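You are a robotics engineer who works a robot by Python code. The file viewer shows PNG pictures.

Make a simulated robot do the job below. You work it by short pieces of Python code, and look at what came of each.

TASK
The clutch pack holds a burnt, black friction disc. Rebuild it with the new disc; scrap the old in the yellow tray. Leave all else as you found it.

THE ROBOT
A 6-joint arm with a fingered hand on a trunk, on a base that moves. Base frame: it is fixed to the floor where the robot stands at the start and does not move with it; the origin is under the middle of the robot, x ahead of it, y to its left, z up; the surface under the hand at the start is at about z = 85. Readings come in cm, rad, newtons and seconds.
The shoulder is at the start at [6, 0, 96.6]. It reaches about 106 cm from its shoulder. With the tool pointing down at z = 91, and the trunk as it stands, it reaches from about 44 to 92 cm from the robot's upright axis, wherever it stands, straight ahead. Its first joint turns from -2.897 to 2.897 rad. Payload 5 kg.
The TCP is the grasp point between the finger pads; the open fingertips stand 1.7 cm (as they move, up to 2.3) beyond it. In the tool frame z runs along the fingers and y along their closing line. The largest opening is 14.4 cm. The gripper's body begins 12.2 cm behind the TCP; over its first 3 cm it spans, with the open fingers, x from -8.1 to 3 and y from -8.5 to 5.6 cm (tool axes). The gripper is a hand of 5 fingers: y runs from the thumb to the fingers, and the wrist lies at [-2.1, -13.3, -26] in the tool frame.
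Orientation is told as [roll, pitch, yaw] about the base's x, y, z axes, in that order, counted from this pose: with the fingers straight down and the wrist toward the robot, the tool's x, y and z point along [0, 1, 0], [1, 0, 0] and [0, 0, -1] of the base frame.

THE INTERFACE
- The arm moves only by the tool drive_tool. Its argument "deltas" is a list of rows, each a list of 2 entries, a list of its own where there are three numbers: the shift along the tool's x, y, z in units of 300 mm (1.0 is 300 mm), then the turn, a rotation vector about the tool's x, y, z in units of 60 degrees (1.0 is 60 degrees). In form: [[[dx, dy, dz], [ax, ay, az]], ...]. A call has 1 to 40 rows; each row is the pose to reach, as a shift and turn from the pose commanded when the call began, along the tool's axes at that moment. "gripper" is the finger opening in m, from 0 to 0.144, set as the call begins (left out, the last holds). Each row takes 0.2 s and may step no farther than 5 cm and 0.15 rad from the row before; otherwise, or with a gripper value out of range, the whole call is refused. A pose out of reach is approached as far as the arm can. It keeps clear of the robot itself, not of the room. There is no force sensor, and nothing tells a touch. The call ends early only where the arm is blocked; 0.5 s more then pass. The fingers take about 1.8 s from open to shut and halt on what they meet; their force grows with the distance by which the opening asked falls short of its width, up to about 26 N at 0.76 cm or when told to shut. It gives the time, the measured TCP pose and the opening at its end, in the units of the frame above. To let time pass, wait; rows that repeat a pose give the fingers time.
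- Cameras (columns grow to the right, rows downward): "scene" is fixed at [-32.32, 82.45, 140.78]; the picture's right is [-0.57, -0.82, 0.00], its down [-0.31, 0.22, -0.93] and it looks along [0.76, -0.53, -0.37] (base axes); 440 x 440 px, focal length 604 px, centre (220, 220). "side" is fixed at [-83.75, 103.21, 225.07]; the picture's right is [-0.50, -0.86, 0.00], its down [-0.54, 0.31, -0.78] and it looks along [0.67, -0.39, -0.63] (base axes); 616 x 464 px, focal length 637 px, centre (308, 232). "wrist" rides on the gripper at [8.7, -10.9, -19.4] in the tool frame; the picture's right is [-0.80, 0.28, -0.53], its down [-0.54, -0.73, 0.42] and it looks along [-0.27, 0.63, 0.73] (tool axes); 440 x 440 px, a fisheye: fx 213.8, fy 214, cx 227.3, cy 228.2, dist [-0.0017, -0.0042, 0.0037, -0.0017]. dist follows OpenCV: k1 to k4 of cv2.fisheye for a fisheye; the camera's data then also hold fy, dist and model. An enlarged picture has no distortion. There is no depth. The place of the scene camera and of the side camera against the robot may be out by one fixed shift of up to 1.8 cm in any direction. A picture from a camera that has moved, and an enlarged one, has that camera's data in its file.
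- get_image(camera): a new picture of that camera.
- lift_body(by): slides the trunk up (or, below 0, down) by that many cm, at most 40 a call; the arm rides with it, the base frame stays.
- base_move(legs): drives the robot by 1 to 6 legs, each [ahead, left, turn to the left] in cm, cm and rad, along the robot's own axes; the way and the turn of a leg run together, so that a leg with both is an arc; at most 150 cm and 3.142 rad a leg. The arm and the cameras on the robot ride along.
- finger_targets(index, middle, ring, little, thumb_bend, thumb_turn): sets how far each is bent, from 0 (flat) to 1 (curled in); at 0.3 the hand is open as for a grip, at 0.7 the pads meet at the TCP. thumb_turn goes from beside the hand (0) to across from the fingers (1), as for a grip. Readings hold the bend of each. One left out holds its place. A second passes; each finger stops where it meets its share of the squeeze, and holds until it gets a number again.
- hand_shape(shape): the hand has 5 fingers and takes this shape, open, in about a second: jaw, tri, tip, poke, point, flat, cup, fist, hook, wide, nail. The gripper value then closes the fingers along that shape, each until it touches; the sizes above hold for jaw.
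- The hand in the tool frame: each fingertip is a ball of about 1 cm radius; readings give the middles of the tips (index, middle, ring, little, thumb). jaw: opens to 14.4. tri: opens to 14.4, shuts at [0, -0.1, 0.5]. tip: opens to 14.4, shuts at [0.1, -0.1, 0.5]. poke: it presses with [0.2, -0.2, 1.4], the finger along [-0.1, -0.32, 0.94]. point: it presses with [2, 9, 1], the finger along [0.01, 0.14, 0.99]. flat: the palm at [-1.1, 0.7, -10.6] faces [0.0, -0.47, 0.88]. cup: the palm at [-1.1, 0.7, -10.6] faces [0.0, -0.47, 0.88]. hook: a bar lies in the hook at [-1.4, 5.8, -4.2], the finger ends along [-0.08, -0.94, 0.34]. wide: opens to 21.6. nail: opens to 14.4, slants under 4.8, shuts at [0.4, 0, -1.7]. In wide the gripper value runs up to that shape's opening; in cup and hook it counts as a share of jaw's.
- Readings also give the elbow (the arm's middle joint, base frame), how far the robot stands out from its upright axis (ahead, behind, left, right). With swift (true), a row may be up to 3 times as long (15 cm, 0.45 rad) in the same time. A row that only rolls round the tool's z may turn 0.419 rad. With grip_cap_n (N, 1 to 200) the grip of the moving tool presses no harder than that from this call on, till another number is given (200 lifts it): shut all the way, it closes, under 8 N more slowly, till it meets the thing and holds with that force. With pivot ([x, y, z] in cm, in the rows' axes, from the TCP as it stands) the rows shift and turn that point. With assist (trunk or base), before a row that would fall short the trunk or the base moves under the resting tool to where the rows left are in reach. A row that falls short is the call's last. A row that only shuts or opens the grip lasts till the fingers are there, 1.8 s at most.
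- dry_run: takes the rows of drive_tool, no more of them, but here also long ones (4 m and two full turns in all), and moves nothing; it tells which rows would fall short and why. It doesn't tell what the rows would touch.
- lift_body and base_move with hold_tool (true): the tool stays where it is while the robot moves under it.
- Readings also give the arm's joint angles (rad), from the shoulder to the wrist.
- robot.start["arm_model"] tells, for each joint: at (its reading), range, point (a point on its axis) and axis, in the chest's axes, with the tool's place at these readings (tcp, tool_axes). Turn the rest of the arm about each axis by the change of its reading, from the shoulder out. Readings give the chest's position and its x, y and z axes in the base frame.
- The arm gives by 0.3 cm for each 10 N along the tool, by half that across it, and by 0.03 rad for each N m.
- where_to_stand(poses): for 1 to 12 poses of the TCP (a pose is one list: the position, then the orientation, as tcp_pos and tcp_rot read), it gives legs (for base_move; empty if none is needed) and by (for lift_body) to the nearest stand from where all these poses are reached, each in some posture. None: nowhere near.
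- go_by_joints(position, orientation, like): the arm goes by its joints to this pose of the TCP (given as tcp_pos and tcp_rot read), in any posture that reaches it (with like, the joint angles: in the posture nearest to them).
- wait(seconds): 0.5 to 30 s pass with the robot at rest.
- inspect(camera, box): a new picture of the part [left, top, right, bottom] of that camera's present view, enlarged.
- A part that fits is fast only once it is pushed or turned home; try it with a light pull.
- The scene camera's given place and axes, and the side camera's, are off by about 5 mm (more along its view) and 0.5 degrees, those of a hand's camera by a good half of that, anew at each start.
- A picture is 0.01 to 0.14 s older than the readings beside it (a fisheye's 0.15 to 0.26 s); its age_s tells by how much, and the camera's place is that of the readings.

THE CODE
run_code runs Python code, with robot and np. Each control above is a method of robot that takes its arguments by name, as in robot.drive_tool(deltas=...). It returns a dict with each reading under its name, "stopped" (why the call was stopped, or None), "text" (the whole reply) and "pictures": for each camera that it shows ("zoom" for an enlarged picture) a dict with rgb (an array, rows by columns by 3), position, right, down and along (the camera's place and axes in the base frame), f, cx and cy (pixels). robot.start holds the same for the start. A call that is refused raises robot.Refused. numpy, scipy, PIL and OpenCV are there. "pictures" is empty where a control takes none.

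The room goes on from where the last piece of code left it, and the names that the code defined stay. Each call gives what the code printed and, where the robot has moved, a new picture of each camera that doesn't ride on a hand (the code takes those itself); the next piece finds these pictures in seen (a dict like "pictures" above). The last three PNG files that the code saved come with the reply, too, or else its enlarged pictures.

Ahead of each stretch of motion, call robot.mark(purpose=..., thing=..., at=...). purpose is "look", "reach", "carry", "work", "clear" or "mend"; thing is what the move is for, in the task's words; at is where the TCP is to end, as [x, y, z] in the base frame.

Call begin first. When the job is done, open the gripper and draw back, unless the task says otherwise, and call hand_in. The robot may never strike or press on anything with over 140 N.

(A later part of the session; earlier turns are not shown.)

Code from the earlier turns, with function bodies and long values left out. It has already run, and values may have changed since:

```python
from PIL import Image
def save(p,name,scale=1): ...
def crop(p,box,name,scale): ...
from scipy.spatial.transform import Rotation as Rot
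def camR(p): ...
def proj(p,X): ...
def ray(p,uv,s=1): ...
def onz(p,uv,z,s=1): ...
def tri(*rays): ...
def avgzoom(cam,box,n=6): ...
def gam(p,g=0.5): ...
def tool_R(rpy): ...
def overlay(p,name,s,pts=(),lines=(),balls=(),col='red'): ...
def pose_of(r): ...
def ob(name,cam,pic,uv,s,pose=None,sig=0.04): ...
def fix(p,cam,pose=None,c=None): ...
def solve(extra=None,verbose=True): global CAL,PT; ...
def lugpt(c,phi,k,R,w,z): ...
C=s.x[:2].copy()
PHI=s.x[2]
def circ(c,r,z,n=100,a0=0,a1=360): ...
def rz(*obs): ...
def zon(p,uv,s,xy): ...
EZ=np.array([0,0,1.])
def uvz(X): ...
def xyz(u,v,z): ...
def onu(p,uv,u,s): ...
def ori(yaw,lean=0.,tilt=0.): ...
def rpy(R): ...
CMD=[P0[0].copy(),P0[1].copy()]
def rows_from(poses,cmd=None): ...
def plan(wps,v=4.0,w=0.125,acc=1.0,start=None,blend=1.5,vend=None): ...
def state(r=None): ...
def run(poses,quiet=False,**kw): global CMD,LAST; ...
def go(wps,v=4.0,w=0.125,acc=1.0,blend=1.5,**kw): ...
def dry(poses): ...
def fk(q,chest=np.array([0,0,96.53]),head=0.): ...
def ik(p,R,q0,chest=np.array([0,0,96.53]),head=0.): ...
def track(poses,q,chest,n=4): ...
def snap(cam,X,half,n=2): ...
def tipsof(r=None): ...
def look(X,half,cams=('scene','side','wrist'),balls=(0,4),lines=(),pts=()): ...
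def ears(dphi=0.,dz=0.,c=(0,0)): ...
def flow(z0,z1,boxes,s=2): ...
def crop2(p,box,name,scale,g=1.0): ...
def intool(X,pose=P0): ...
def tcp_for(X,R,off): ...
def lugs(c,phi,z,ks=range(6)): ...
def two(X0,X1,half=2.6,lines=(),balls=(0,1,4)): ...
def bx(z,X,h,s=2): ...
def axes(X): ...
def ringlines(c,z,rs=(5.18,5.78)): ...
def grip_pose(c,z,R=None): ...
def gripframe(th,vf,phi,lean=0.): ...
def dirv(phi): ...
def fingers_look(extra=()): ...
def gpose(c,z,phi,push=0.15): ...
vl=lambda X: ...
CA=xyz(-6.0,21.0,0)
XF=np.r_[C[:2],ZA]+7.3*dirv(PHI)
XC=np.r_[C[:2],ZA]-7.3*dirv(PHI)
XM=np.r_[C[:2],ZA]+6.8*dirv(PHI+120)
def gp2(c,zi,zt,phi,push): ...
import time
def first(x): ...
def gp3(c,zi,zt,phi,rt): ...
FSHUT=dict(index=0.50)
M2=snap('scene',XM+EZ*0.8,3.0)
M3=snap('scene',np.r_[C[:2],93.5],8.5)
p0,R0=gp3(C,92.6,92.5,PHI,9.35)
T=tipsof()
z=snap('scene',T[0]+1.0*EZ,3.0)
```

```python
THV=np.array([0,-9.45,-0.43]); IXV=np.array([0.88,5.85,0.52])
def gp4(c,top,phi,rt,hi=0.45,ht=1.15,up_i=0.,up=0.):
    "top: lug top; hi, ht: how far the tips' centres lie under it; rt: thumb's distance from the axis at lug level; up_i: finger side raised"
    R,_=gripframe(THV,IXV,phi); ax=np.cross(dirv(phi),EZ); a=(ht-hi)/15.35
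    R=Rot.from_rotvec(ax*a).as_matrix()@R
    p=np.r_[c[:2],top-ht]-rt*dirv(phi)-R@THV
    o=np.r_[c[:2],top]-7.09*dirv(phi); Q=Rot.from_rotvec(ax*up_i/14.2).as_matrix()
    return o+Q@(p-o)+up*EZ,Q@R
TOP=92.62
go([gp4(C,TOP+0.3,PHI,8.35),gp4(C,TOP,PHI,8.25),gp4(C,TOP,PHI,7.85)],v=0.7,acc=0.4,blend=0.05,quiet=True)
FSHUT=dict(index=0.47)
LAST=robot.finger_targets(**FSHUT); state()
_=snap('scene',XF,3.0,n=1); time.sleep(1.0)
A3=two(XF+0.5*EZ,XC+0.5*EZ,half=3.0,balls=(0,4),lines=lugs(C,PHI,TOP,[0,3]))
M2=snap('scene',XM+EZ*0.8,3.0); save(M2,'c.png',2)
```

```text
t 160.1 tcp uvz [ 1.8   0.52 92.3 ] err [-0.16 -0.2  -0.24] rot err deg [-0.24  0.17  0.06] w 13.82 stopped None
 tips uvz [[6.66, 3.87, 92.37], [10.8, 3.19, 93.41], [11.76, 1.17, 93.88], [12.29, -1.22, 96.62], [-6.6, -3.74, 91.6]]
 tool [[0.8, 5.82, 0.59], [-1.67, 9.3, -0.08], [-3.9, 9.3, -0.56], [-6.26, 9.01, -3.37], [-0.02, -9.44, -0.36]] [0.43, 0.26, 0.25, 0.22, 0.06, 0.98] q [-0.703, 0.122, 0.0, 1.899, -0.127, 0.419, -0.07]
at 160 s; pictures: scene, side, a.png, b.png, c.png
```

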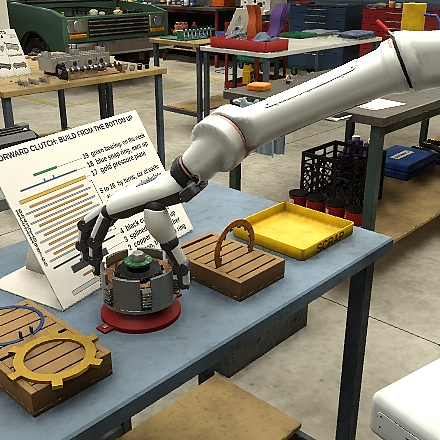

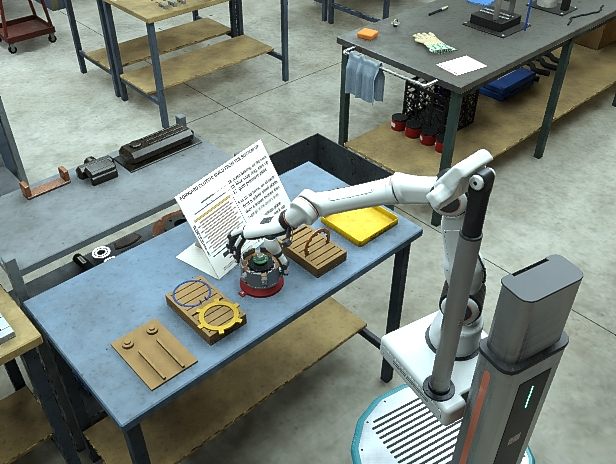

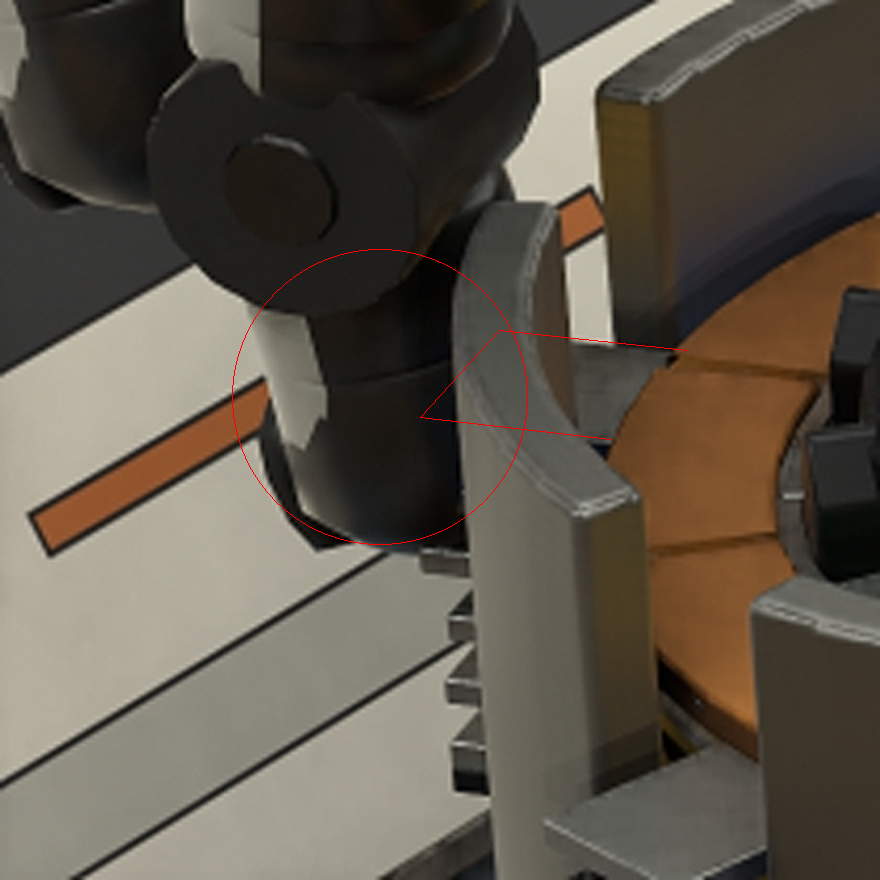

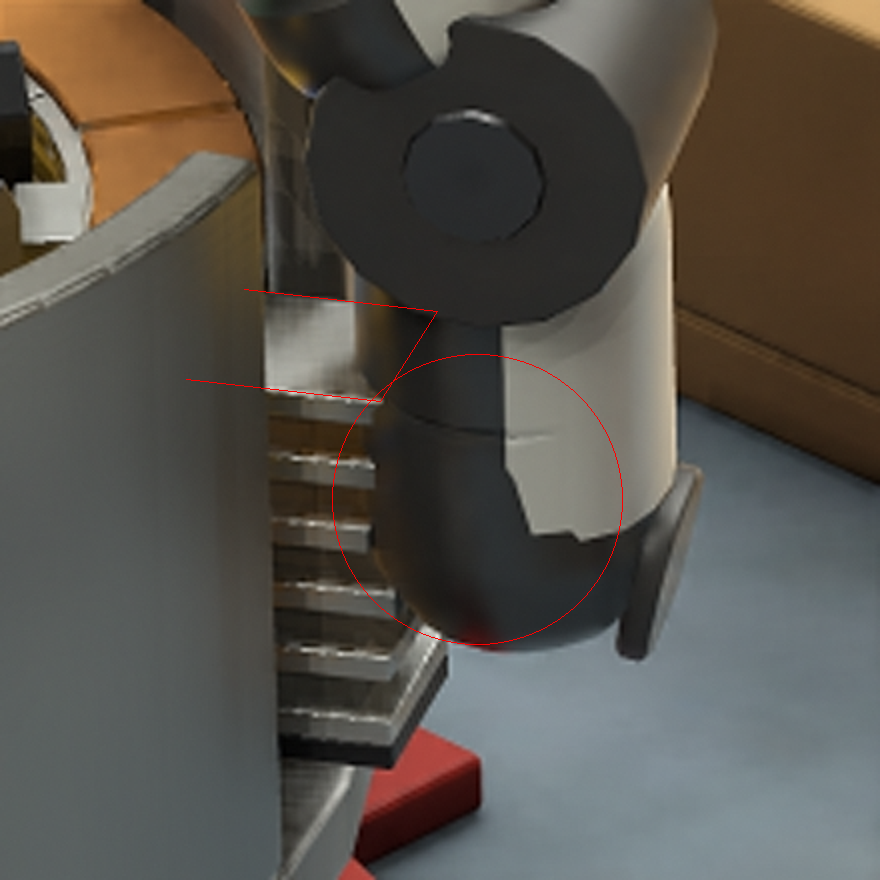

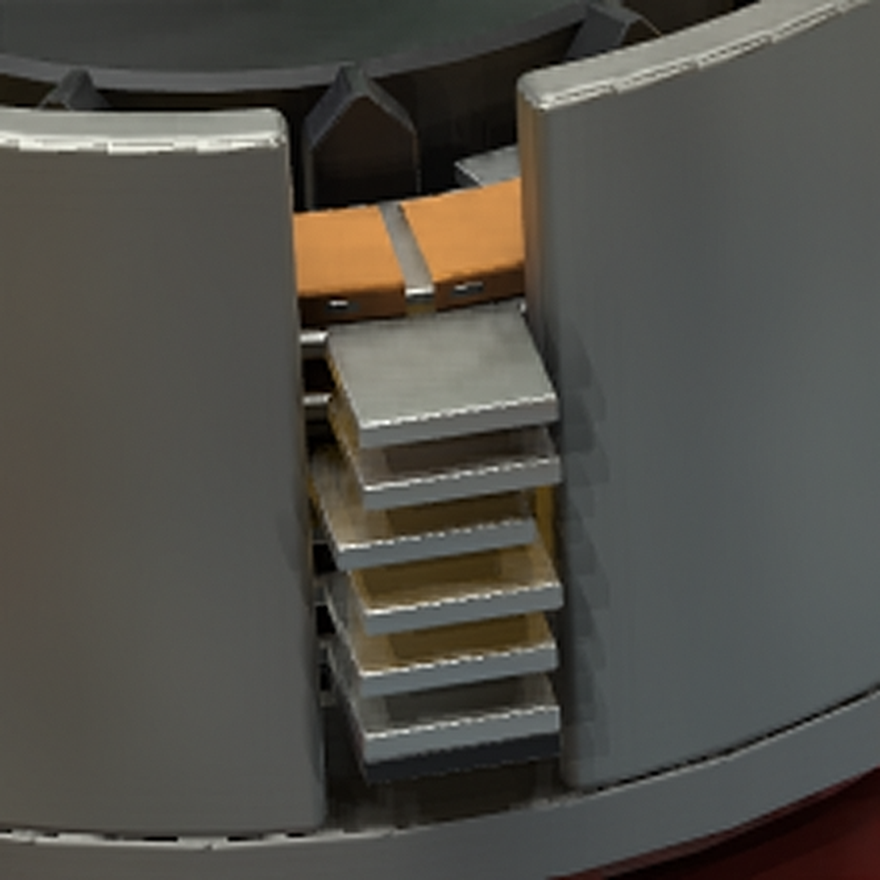

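```python
robot.mark(purpose='carry',thing='top steel plate with its friction disc',at=[float(x) for x in gp4(CA,89.7,86,7.85)[0]])
go([gp4(C,TOP,PHI,7.8,up_i=0.9)],v=0.4,acc=0.3)
A4=two(XF+0.5*EZ,XC+0.5*EZ,half=3.0,balls=(0,4),lines=lugs(C,PHI,TOP,[0,3]))
M3=snap('scene',XM+EZ*0.8,3.0); save(M3,'c.png',2)
```

```text
t 161.2 tcp uvz [ 1.64  0.36 92.67] err [ 0.05 -0.01 -0.06] rot err deg [-0.27 -0.19  0.16] w 13.97 stopped None
 tips uvz [[6.37, 3.74, 93.04], [10.58, 2.97, 94.3], [11.51, 0.93, 94.75], [11.9, -1.55, 97.44], [-6.87, -3.88, 91.44]]
 tool [[0.9, 5.72, 0.62], [-1.67, 9.3, -0.08], [-3.9, 9.3, -0.56], [-6.26, 9.01, -3.37], [0.02, -9.58, -0.4]] [0.43, 0.26, 0.25, 0.22, 0.04, 0.97] q [-0.702, 0.089, 0.0, 1.955, -0.094, 0.323, -0.047]
at 161 s; pictures: scene, side, a.png, b.png, c.png
```

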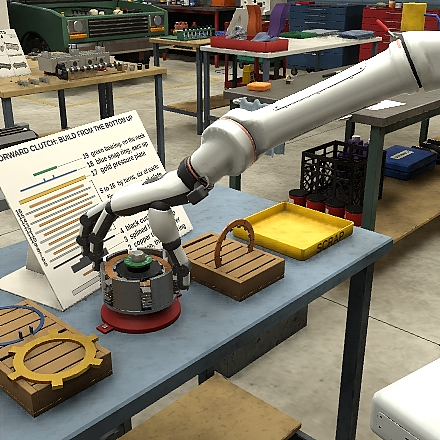

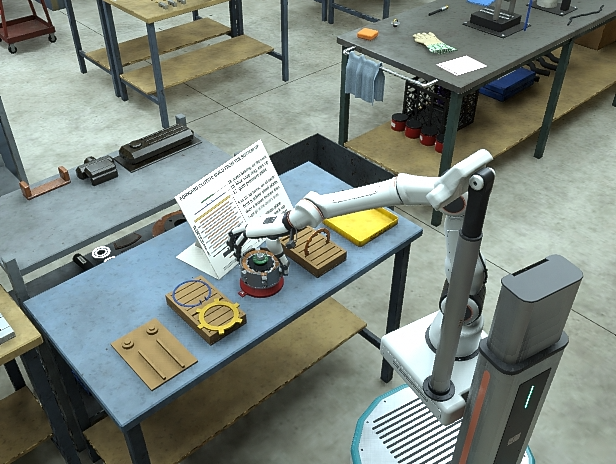

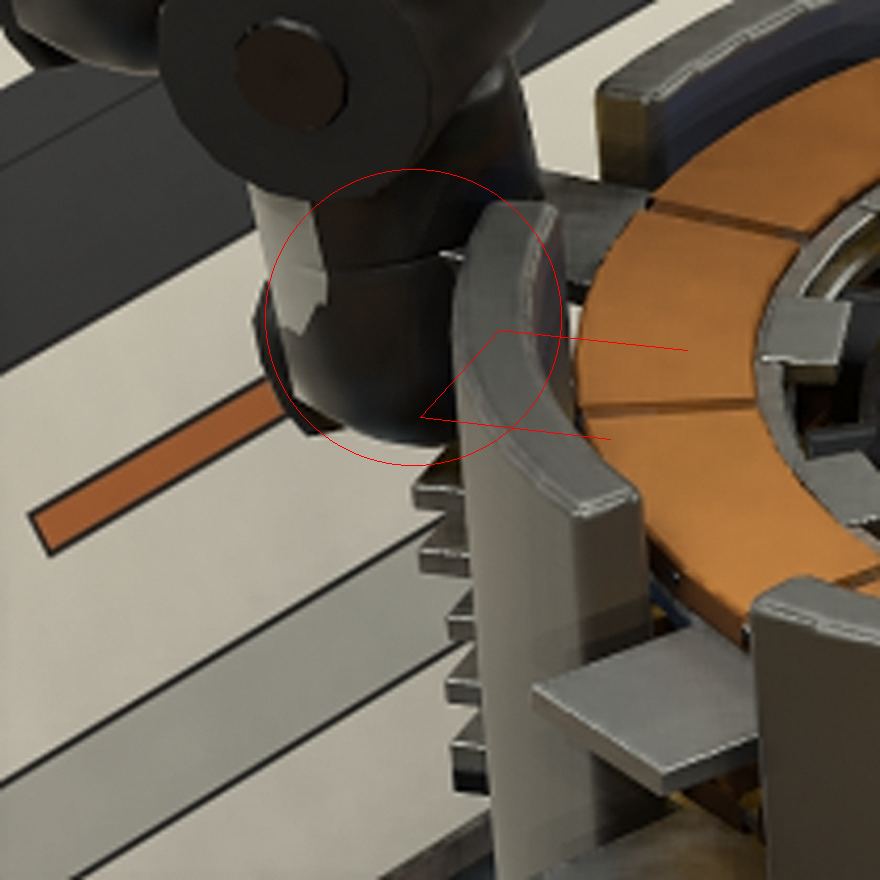

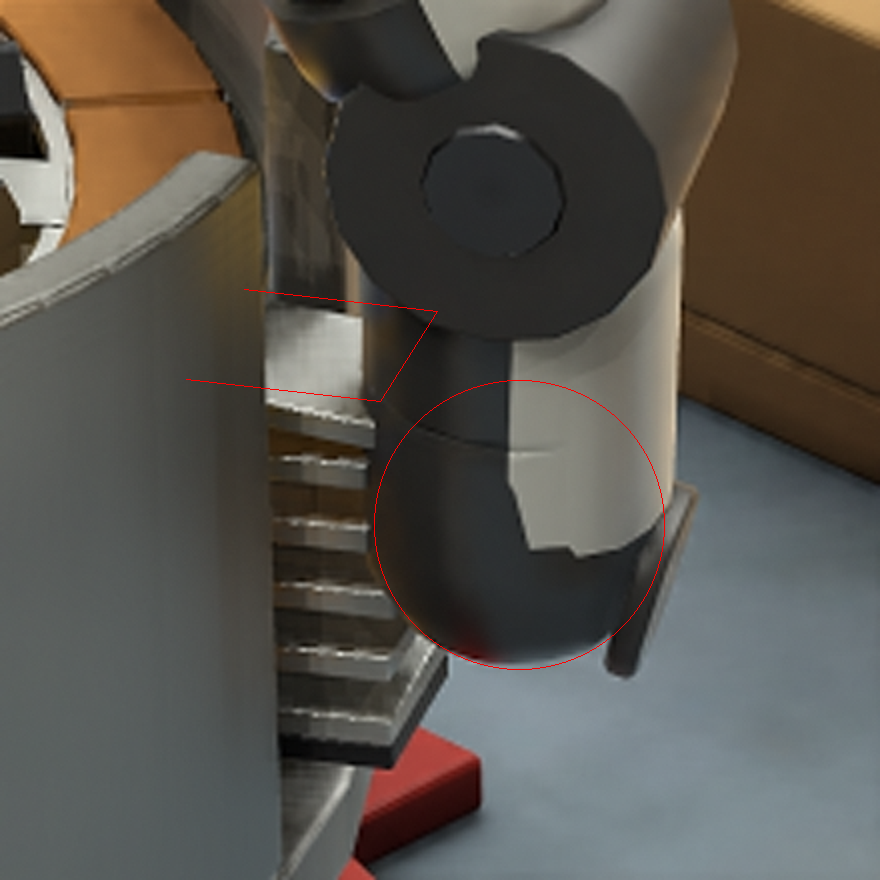

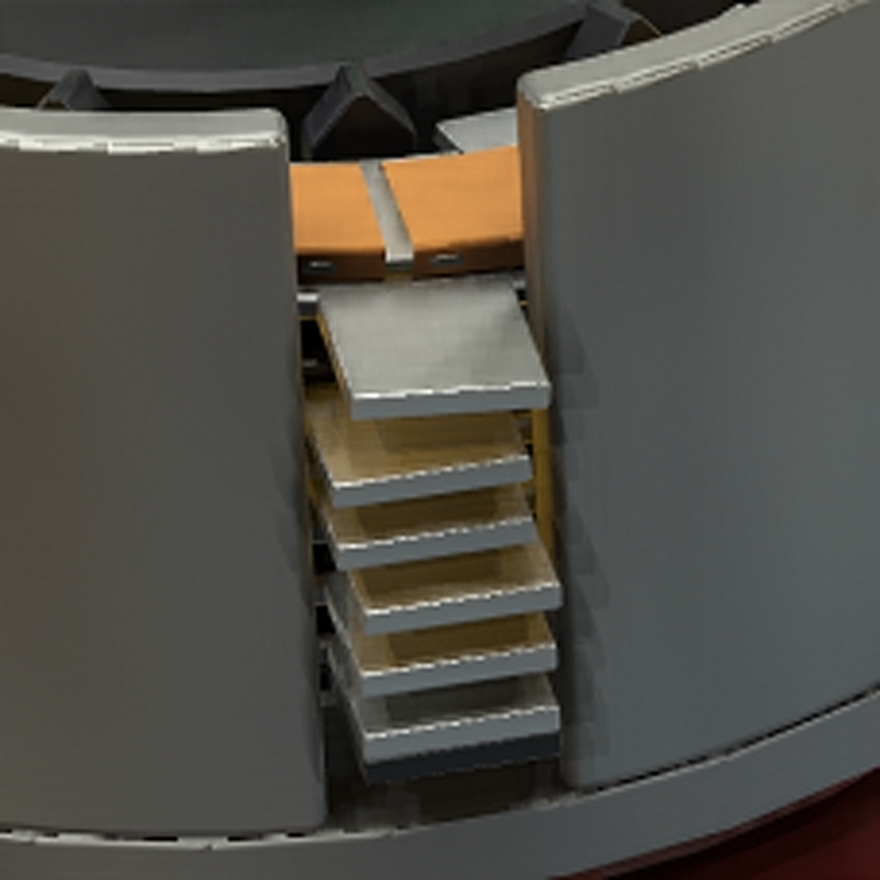

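```python
go([gp4(C,TOP,PHI,7.8,up_i=-0.3,up=1.4)],v=0.4,acc=0.3)
A5=two(XF+2*EZ,XC+2*EZ,half=3.0,balls=(0,4),lines=lugs(C,PHI,TOP+1.4,[0,3]))
M4=snap('scene',np.r_[C[:2],93.5],8.5); overlay(M4,'c.png',2,lines=lugs(C,PHI,TOP+1.4))
```

```text
t 162.4 tcp uvz [ 1.84  0.37 93.43] err [-0.17 -0.03 -0.16] rot err deg [-0.2  -0.06  0.  ] w 13.63 stopped None
 tips uvz [[6.41, 3.75, 93.39], [10.85, 3.06, 94.31], [11.83, 1.04, 94.78], [12.42, -1.31, 97.54], [-6.63, -3.91, 92.96]]
 tool [[0.95, 5.58, 0.53], [-1.67, 9.3, -0.08], [-3.9, 9.3, -0.56], [-6.26, 9.01, -3.37], [0.0, -9.49, -0.36]] [0.44, 0.26, 0.25, 0.22, 0.05, 0.97] q [-0.702, 0.126, 0.0, 1.862, -0.136, 0.485, -0.096]
at 162 s; pictures: scene, side, a.png, b.png, c.png
```

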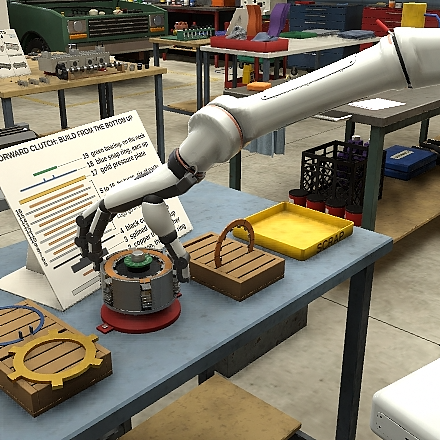

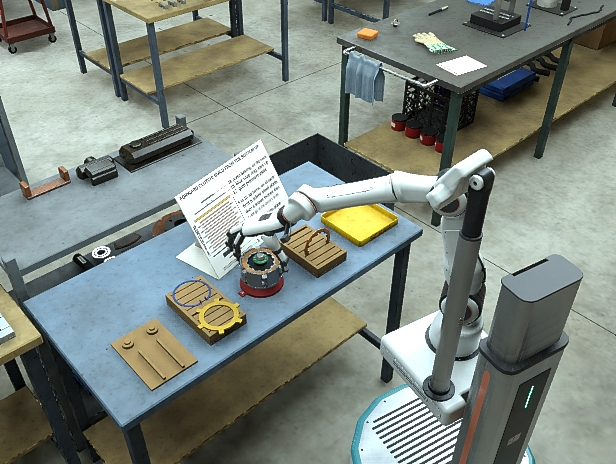

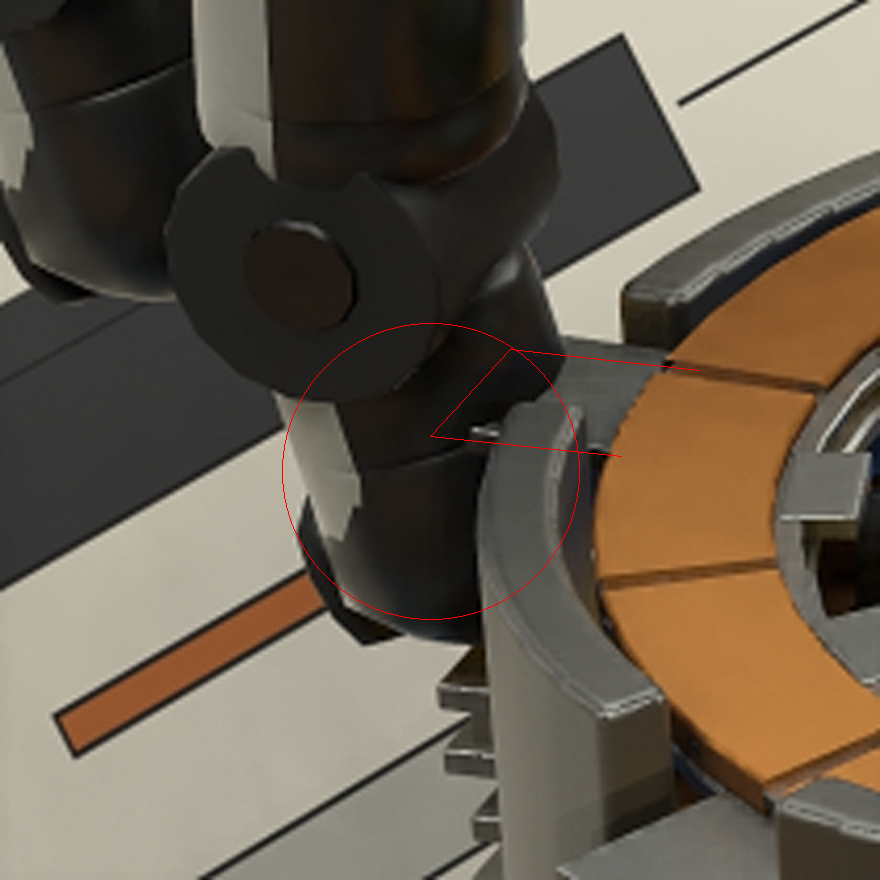

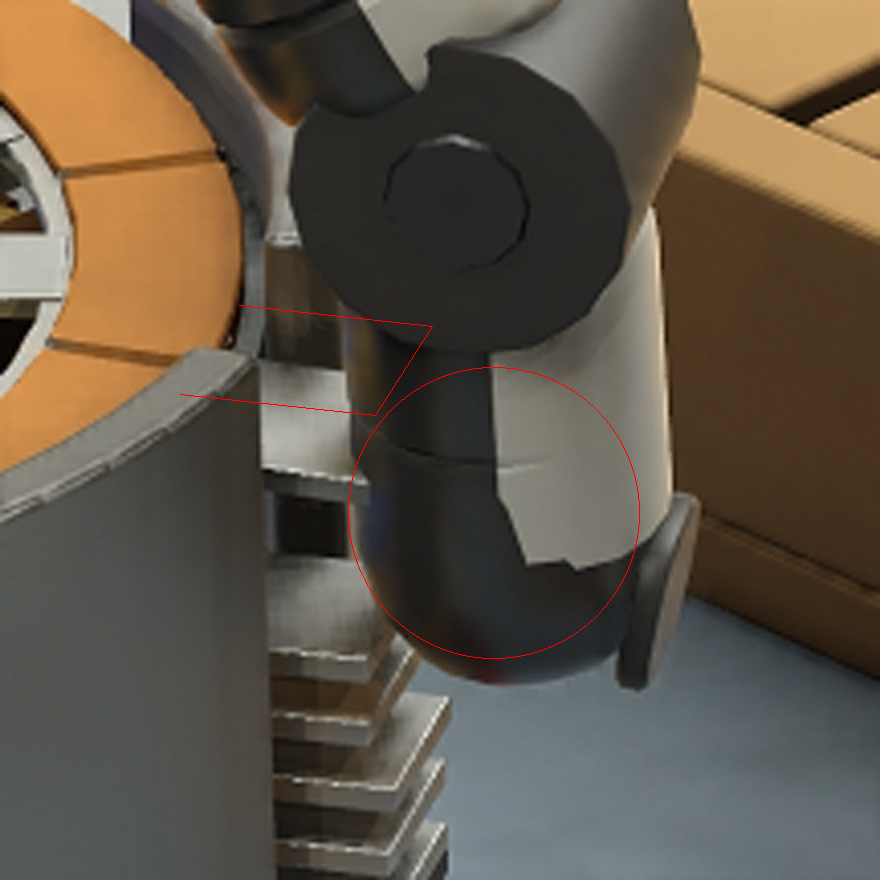

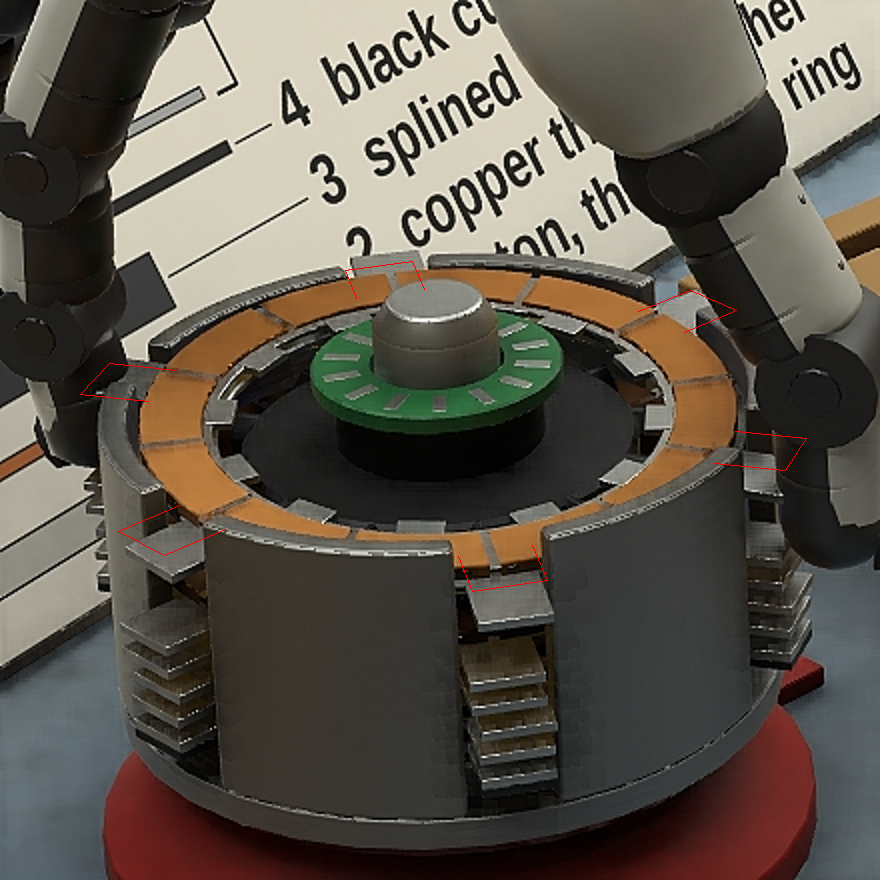

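```python
LAST=robot.wait(seconds=1.0); state()
A6=two(XF+2*EZ,XC+2*EZ,half=3.0,balls=(0,4),lines=lugs(C,PHI,TOP+1.4,[0,3]))
M5=snap('scene',np.r_[C[:2],93.5],8.5); overlay(M5,'c.png',2,lines=lugs(C,PHI,TOP+1.4))
print(flow(A5[0],A6[0],[(620,340,840,470),(220,200,400,340)]),flow(A5[1],A6[1],[(270,440,350,520),(30,130,230,230),(380,130,540,280)]))
```

```text
t 163.4 tcp uvz [ 1.82  0.41 93.44] err [-0.15 -0.07 -0.17] rot err deg [-0.22 -0.01  0.  ] w 13.63 stopped None
 tips uvz [[6.39, 3.79, 93.41], [10.83, 3.1, 94.33], [11.8, 1.09, 94.8], [12.4, -1.27, 97.56], [-6.65, -3.87, 92.96]]
 tool [[0.95, 5.58, 0.53], [-1.67, 9.3, -0.08], [-3.9, 9.3, -0.56], [-6.26, 9.01, -3.37], [0.0, -9.49, -0.36]] [0.44, 0.26, 0.25, 0.22, 0.05, 0.97] q [-0.703, 0.124, 0.0, 1.862, -0.138, 0.485, -0.094]
[(-0.0, -1.8, 0.98), (-3.2, -0.1, 0.97)] [(-1.0, -0.1, 0.99), (0.2, -0.3, 0.99), (-2.1, 2.4, 0.95)]
at 163 s; pictures: scene, side, a.png, b.png, c.png
```

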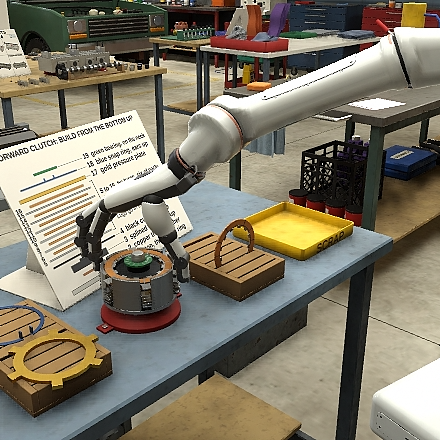

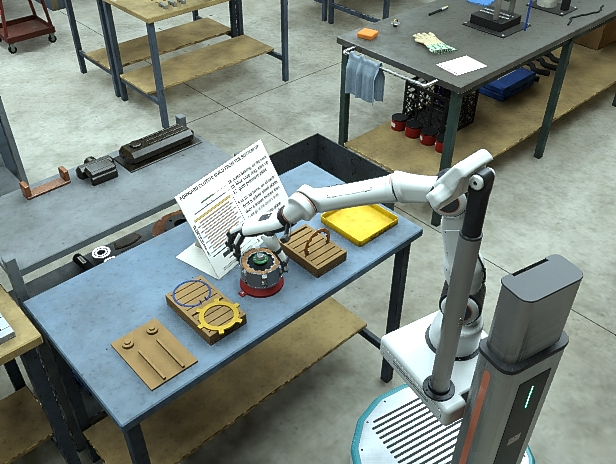

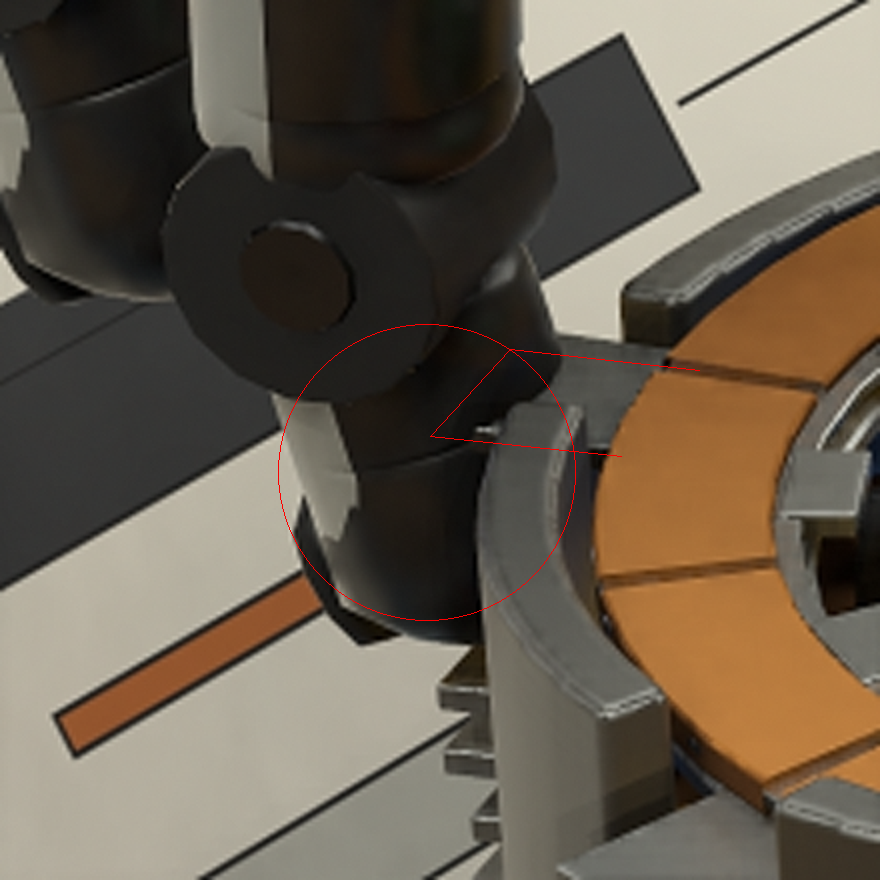

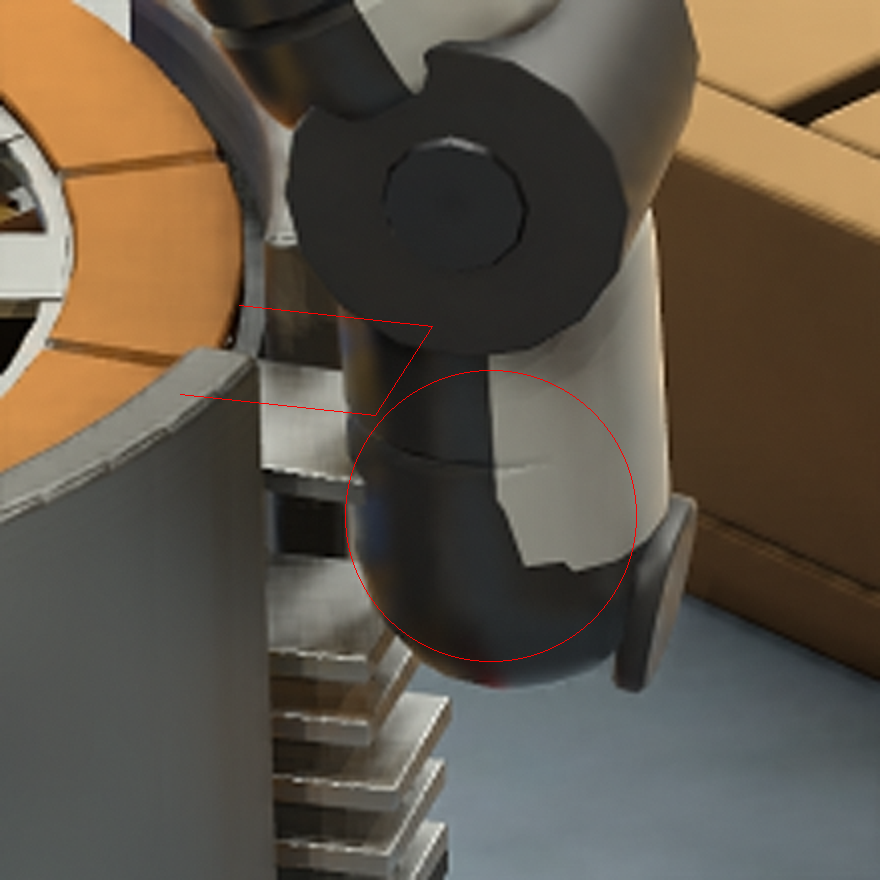

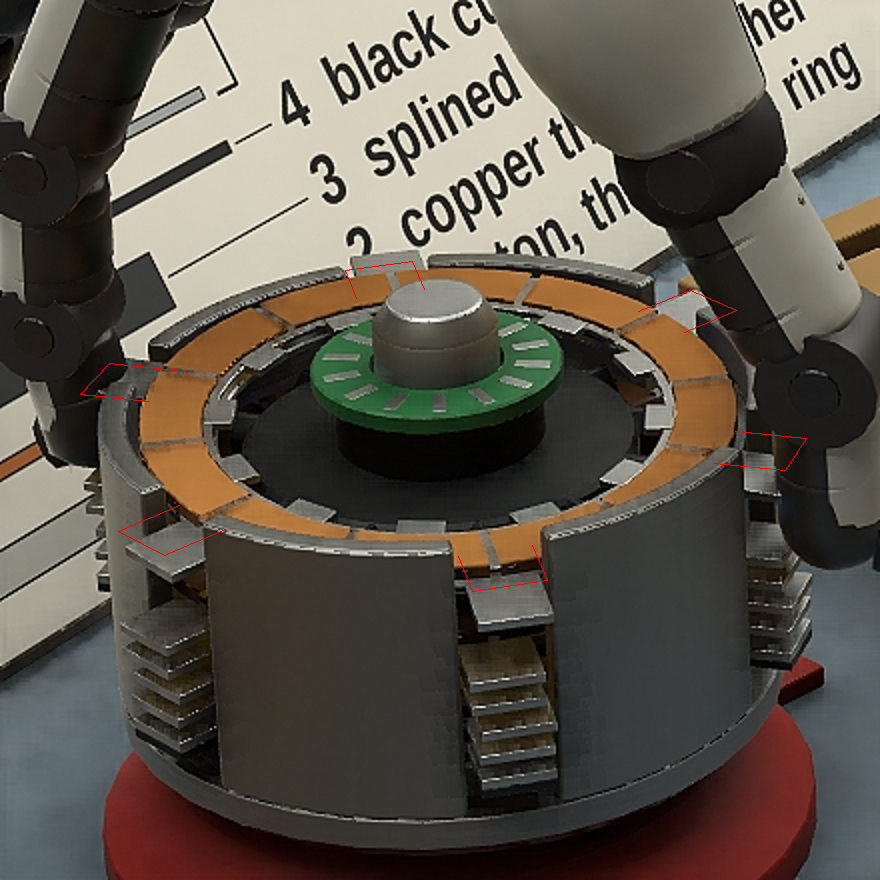

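```python
go([gp4(C,TOP,PHI,7.63,up_i=-0.3,up=1.4)],v=0.2,acc=0.3)
def slots(c=C,z=93.6,ks=(1,2,5),half=1.9):
    ims=[]
    for k in ks:
        zz=snap('scene',np.r_[c[:2],z]+6.5*dirv(PHI+60*k),half); ims.append(Image.fromarray(zz['rgb']).resize((600,600),Image.BICUBIC))
    Mo=Image.new('RGB',(600*len(ims),600))
    for j,im in enumerate(ims): Mo.paste(im,(600*j,0))
    return Mo
slots().save('a.png')
w=snap('wrist',np.r_[C[:2],93.8],8.5); save(w,'b.png',2.4)
M5=snap('scene',np.r_[C[:2],93.5],8.5); overlay(M5,'c.png',2,lines=lugs(C,PHI,TOP+1.4))
```

```text
t 163.9 tcp uvz [ 1.85  0.47 93.39] err [-0.04 -0.04 -0.12] rot err deg [-0.2  -0.06  0.  ] w 13.62 stopped None
 tips uvz [[6.38, 3.69, 93.23], [10.87, 3.16, 94.27], [11.84, 1.14, 94.74], [12.43, -1.21, 97.5], [-6.61, -3.81, 92.92]]
 tool [[0.83, 5.46, 0.64], [-1.67, 9.3, -0.08], [-3.9, 9.3, -0.56], [-6.26, 9.01, -3.37], [0.0, -9.49, -0.36]] [0.45, 0.26, 0.25, 0.22, 0.05, 0.97] q [-0.703, 0.127, 0.0, 1.859, -0.138, 0.487, -0.096]
at 164 s; pictures: scene, side, a.png, b.png, c.png
```

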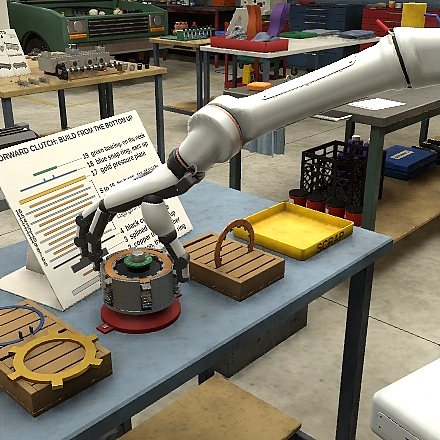

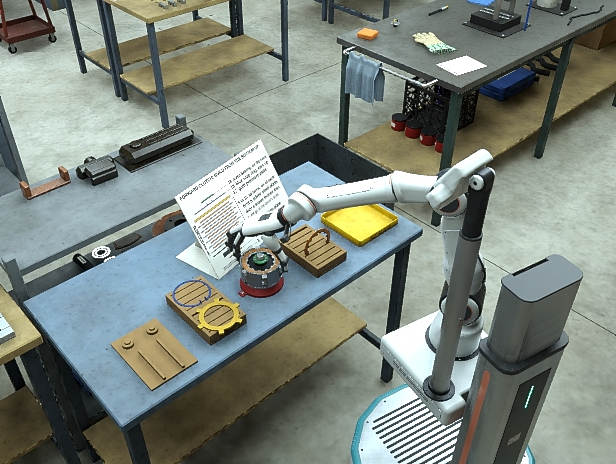

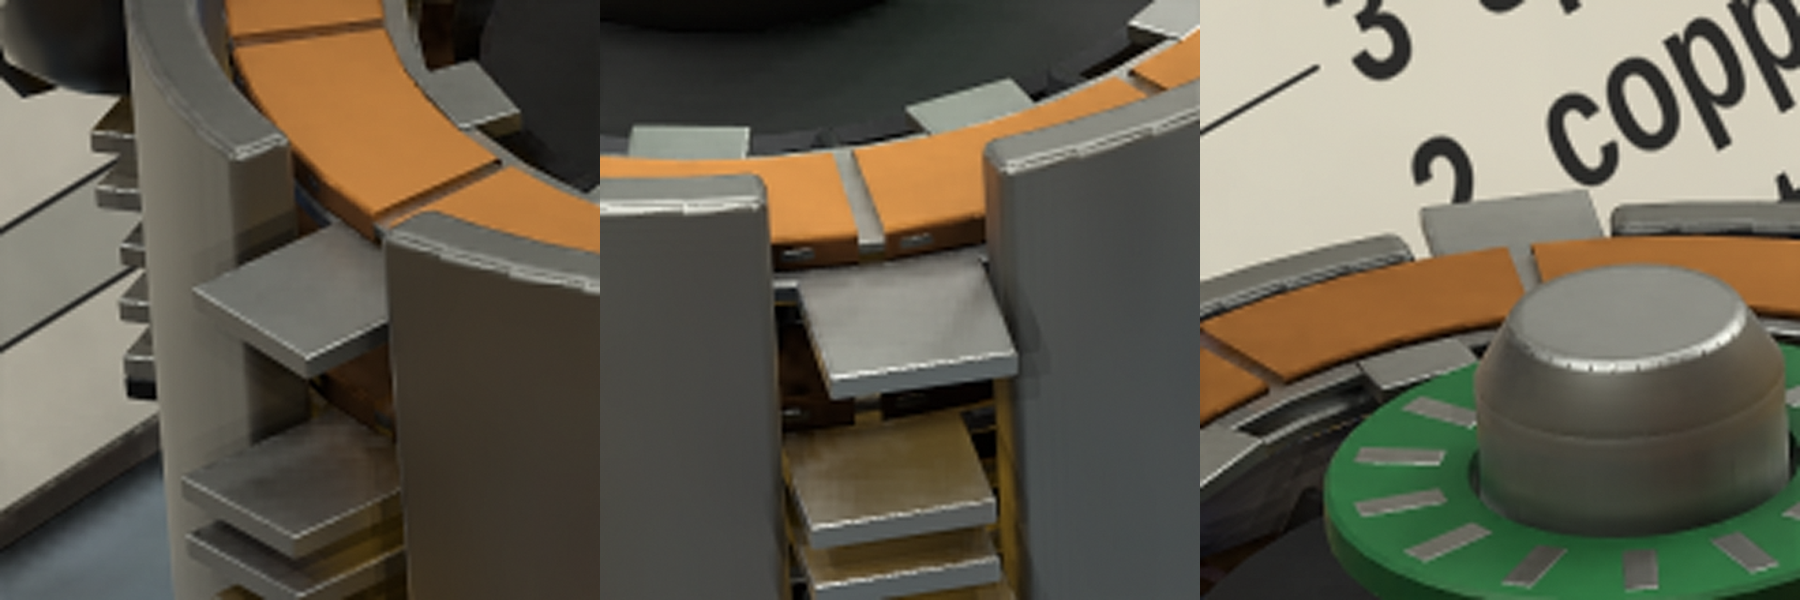

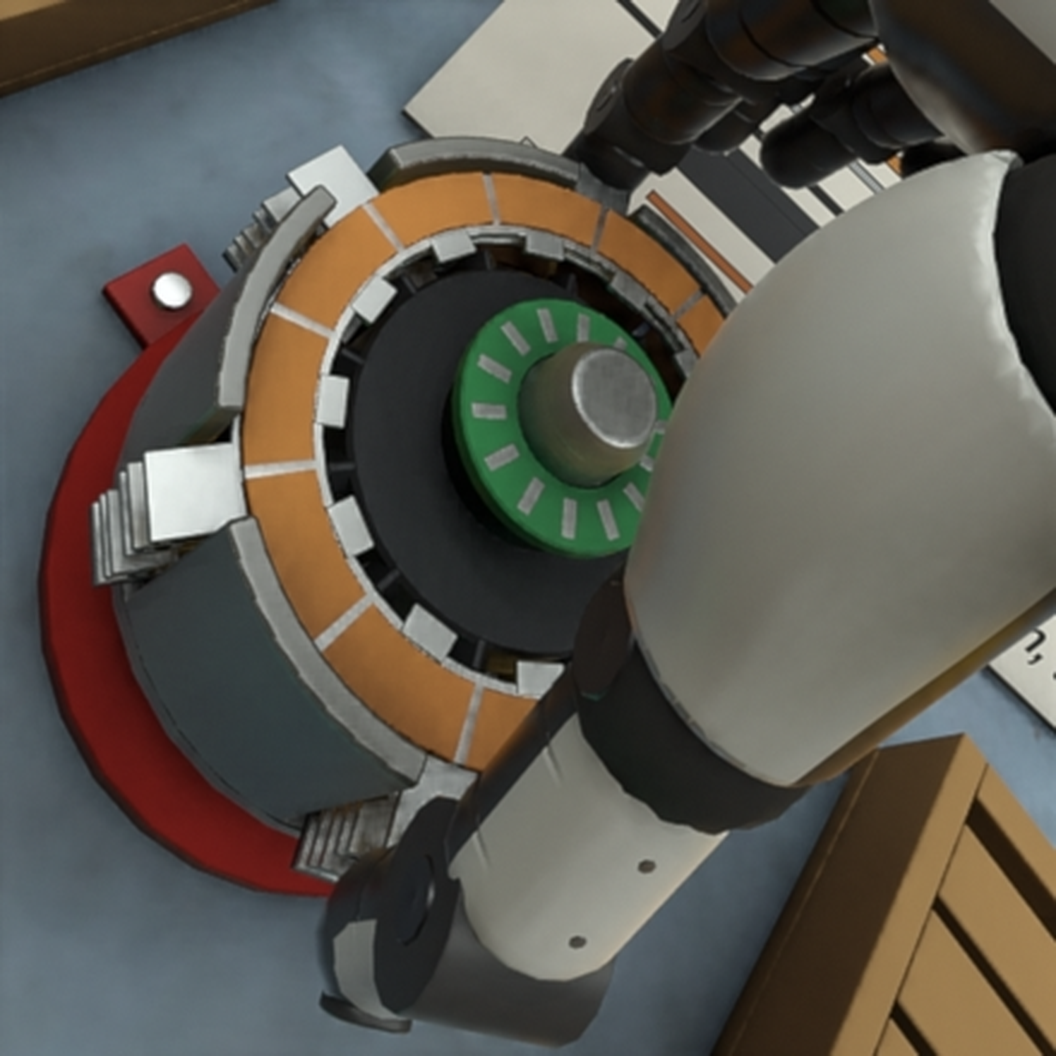

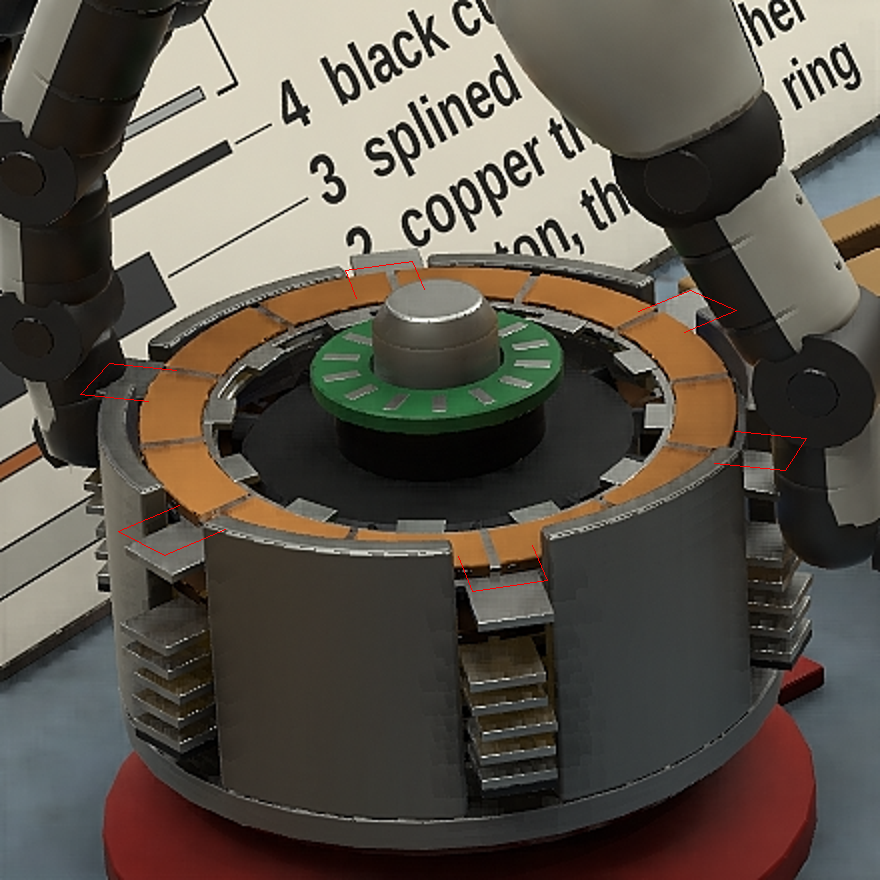

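```python
go([gp4(C,TOP,PHI-0.5,7.5,up_i=-0.3,up=1.45)],v=0.2,acc=0.3)
slots().save('a.png')
A6=snap('scene',XC+2*EZ,3.0); overlay(A6,'b.png',2,lines=lugs(C,PHI,TOP+1.4,[3]))
M5=snap('scene',np.r_[C[:2],93.5],8.5); overlay(M5,'c.png',2,lines=lugs(C,PHI,TOP+1.4))
```

```text
t 164.2 tcp uvz [ 2.02  0.47 93.47] err [-0.09  0.   -0.15] rot err deg [-0.27 -0.04 -0.04] w 13.61 stopped None
 tips uvz [[6.58, 3.66, 93.32], [11.06, 3.08, 94.36], [12.02, 1.07, 94.82], [12.59, -1.3, 97.58], [-6.56, -3.75, 93.03]]
 tool [[0.83, 5.46, 0.64], [-1.67, 9.3, -0.08], [-3.9, 9.3, -0.56], [-6.26, 9.01, -3.37], [0.03, -9.57, -0.4]] [0.45, 0.26, 0.25, 0.22, 0.04, 0.97] q [-0.707, 0.131, 0.0, 1.854, -0.161, 0.492, -0.068]
at 164 s; pictures: scene, side, a.png, b.png, c.png
```

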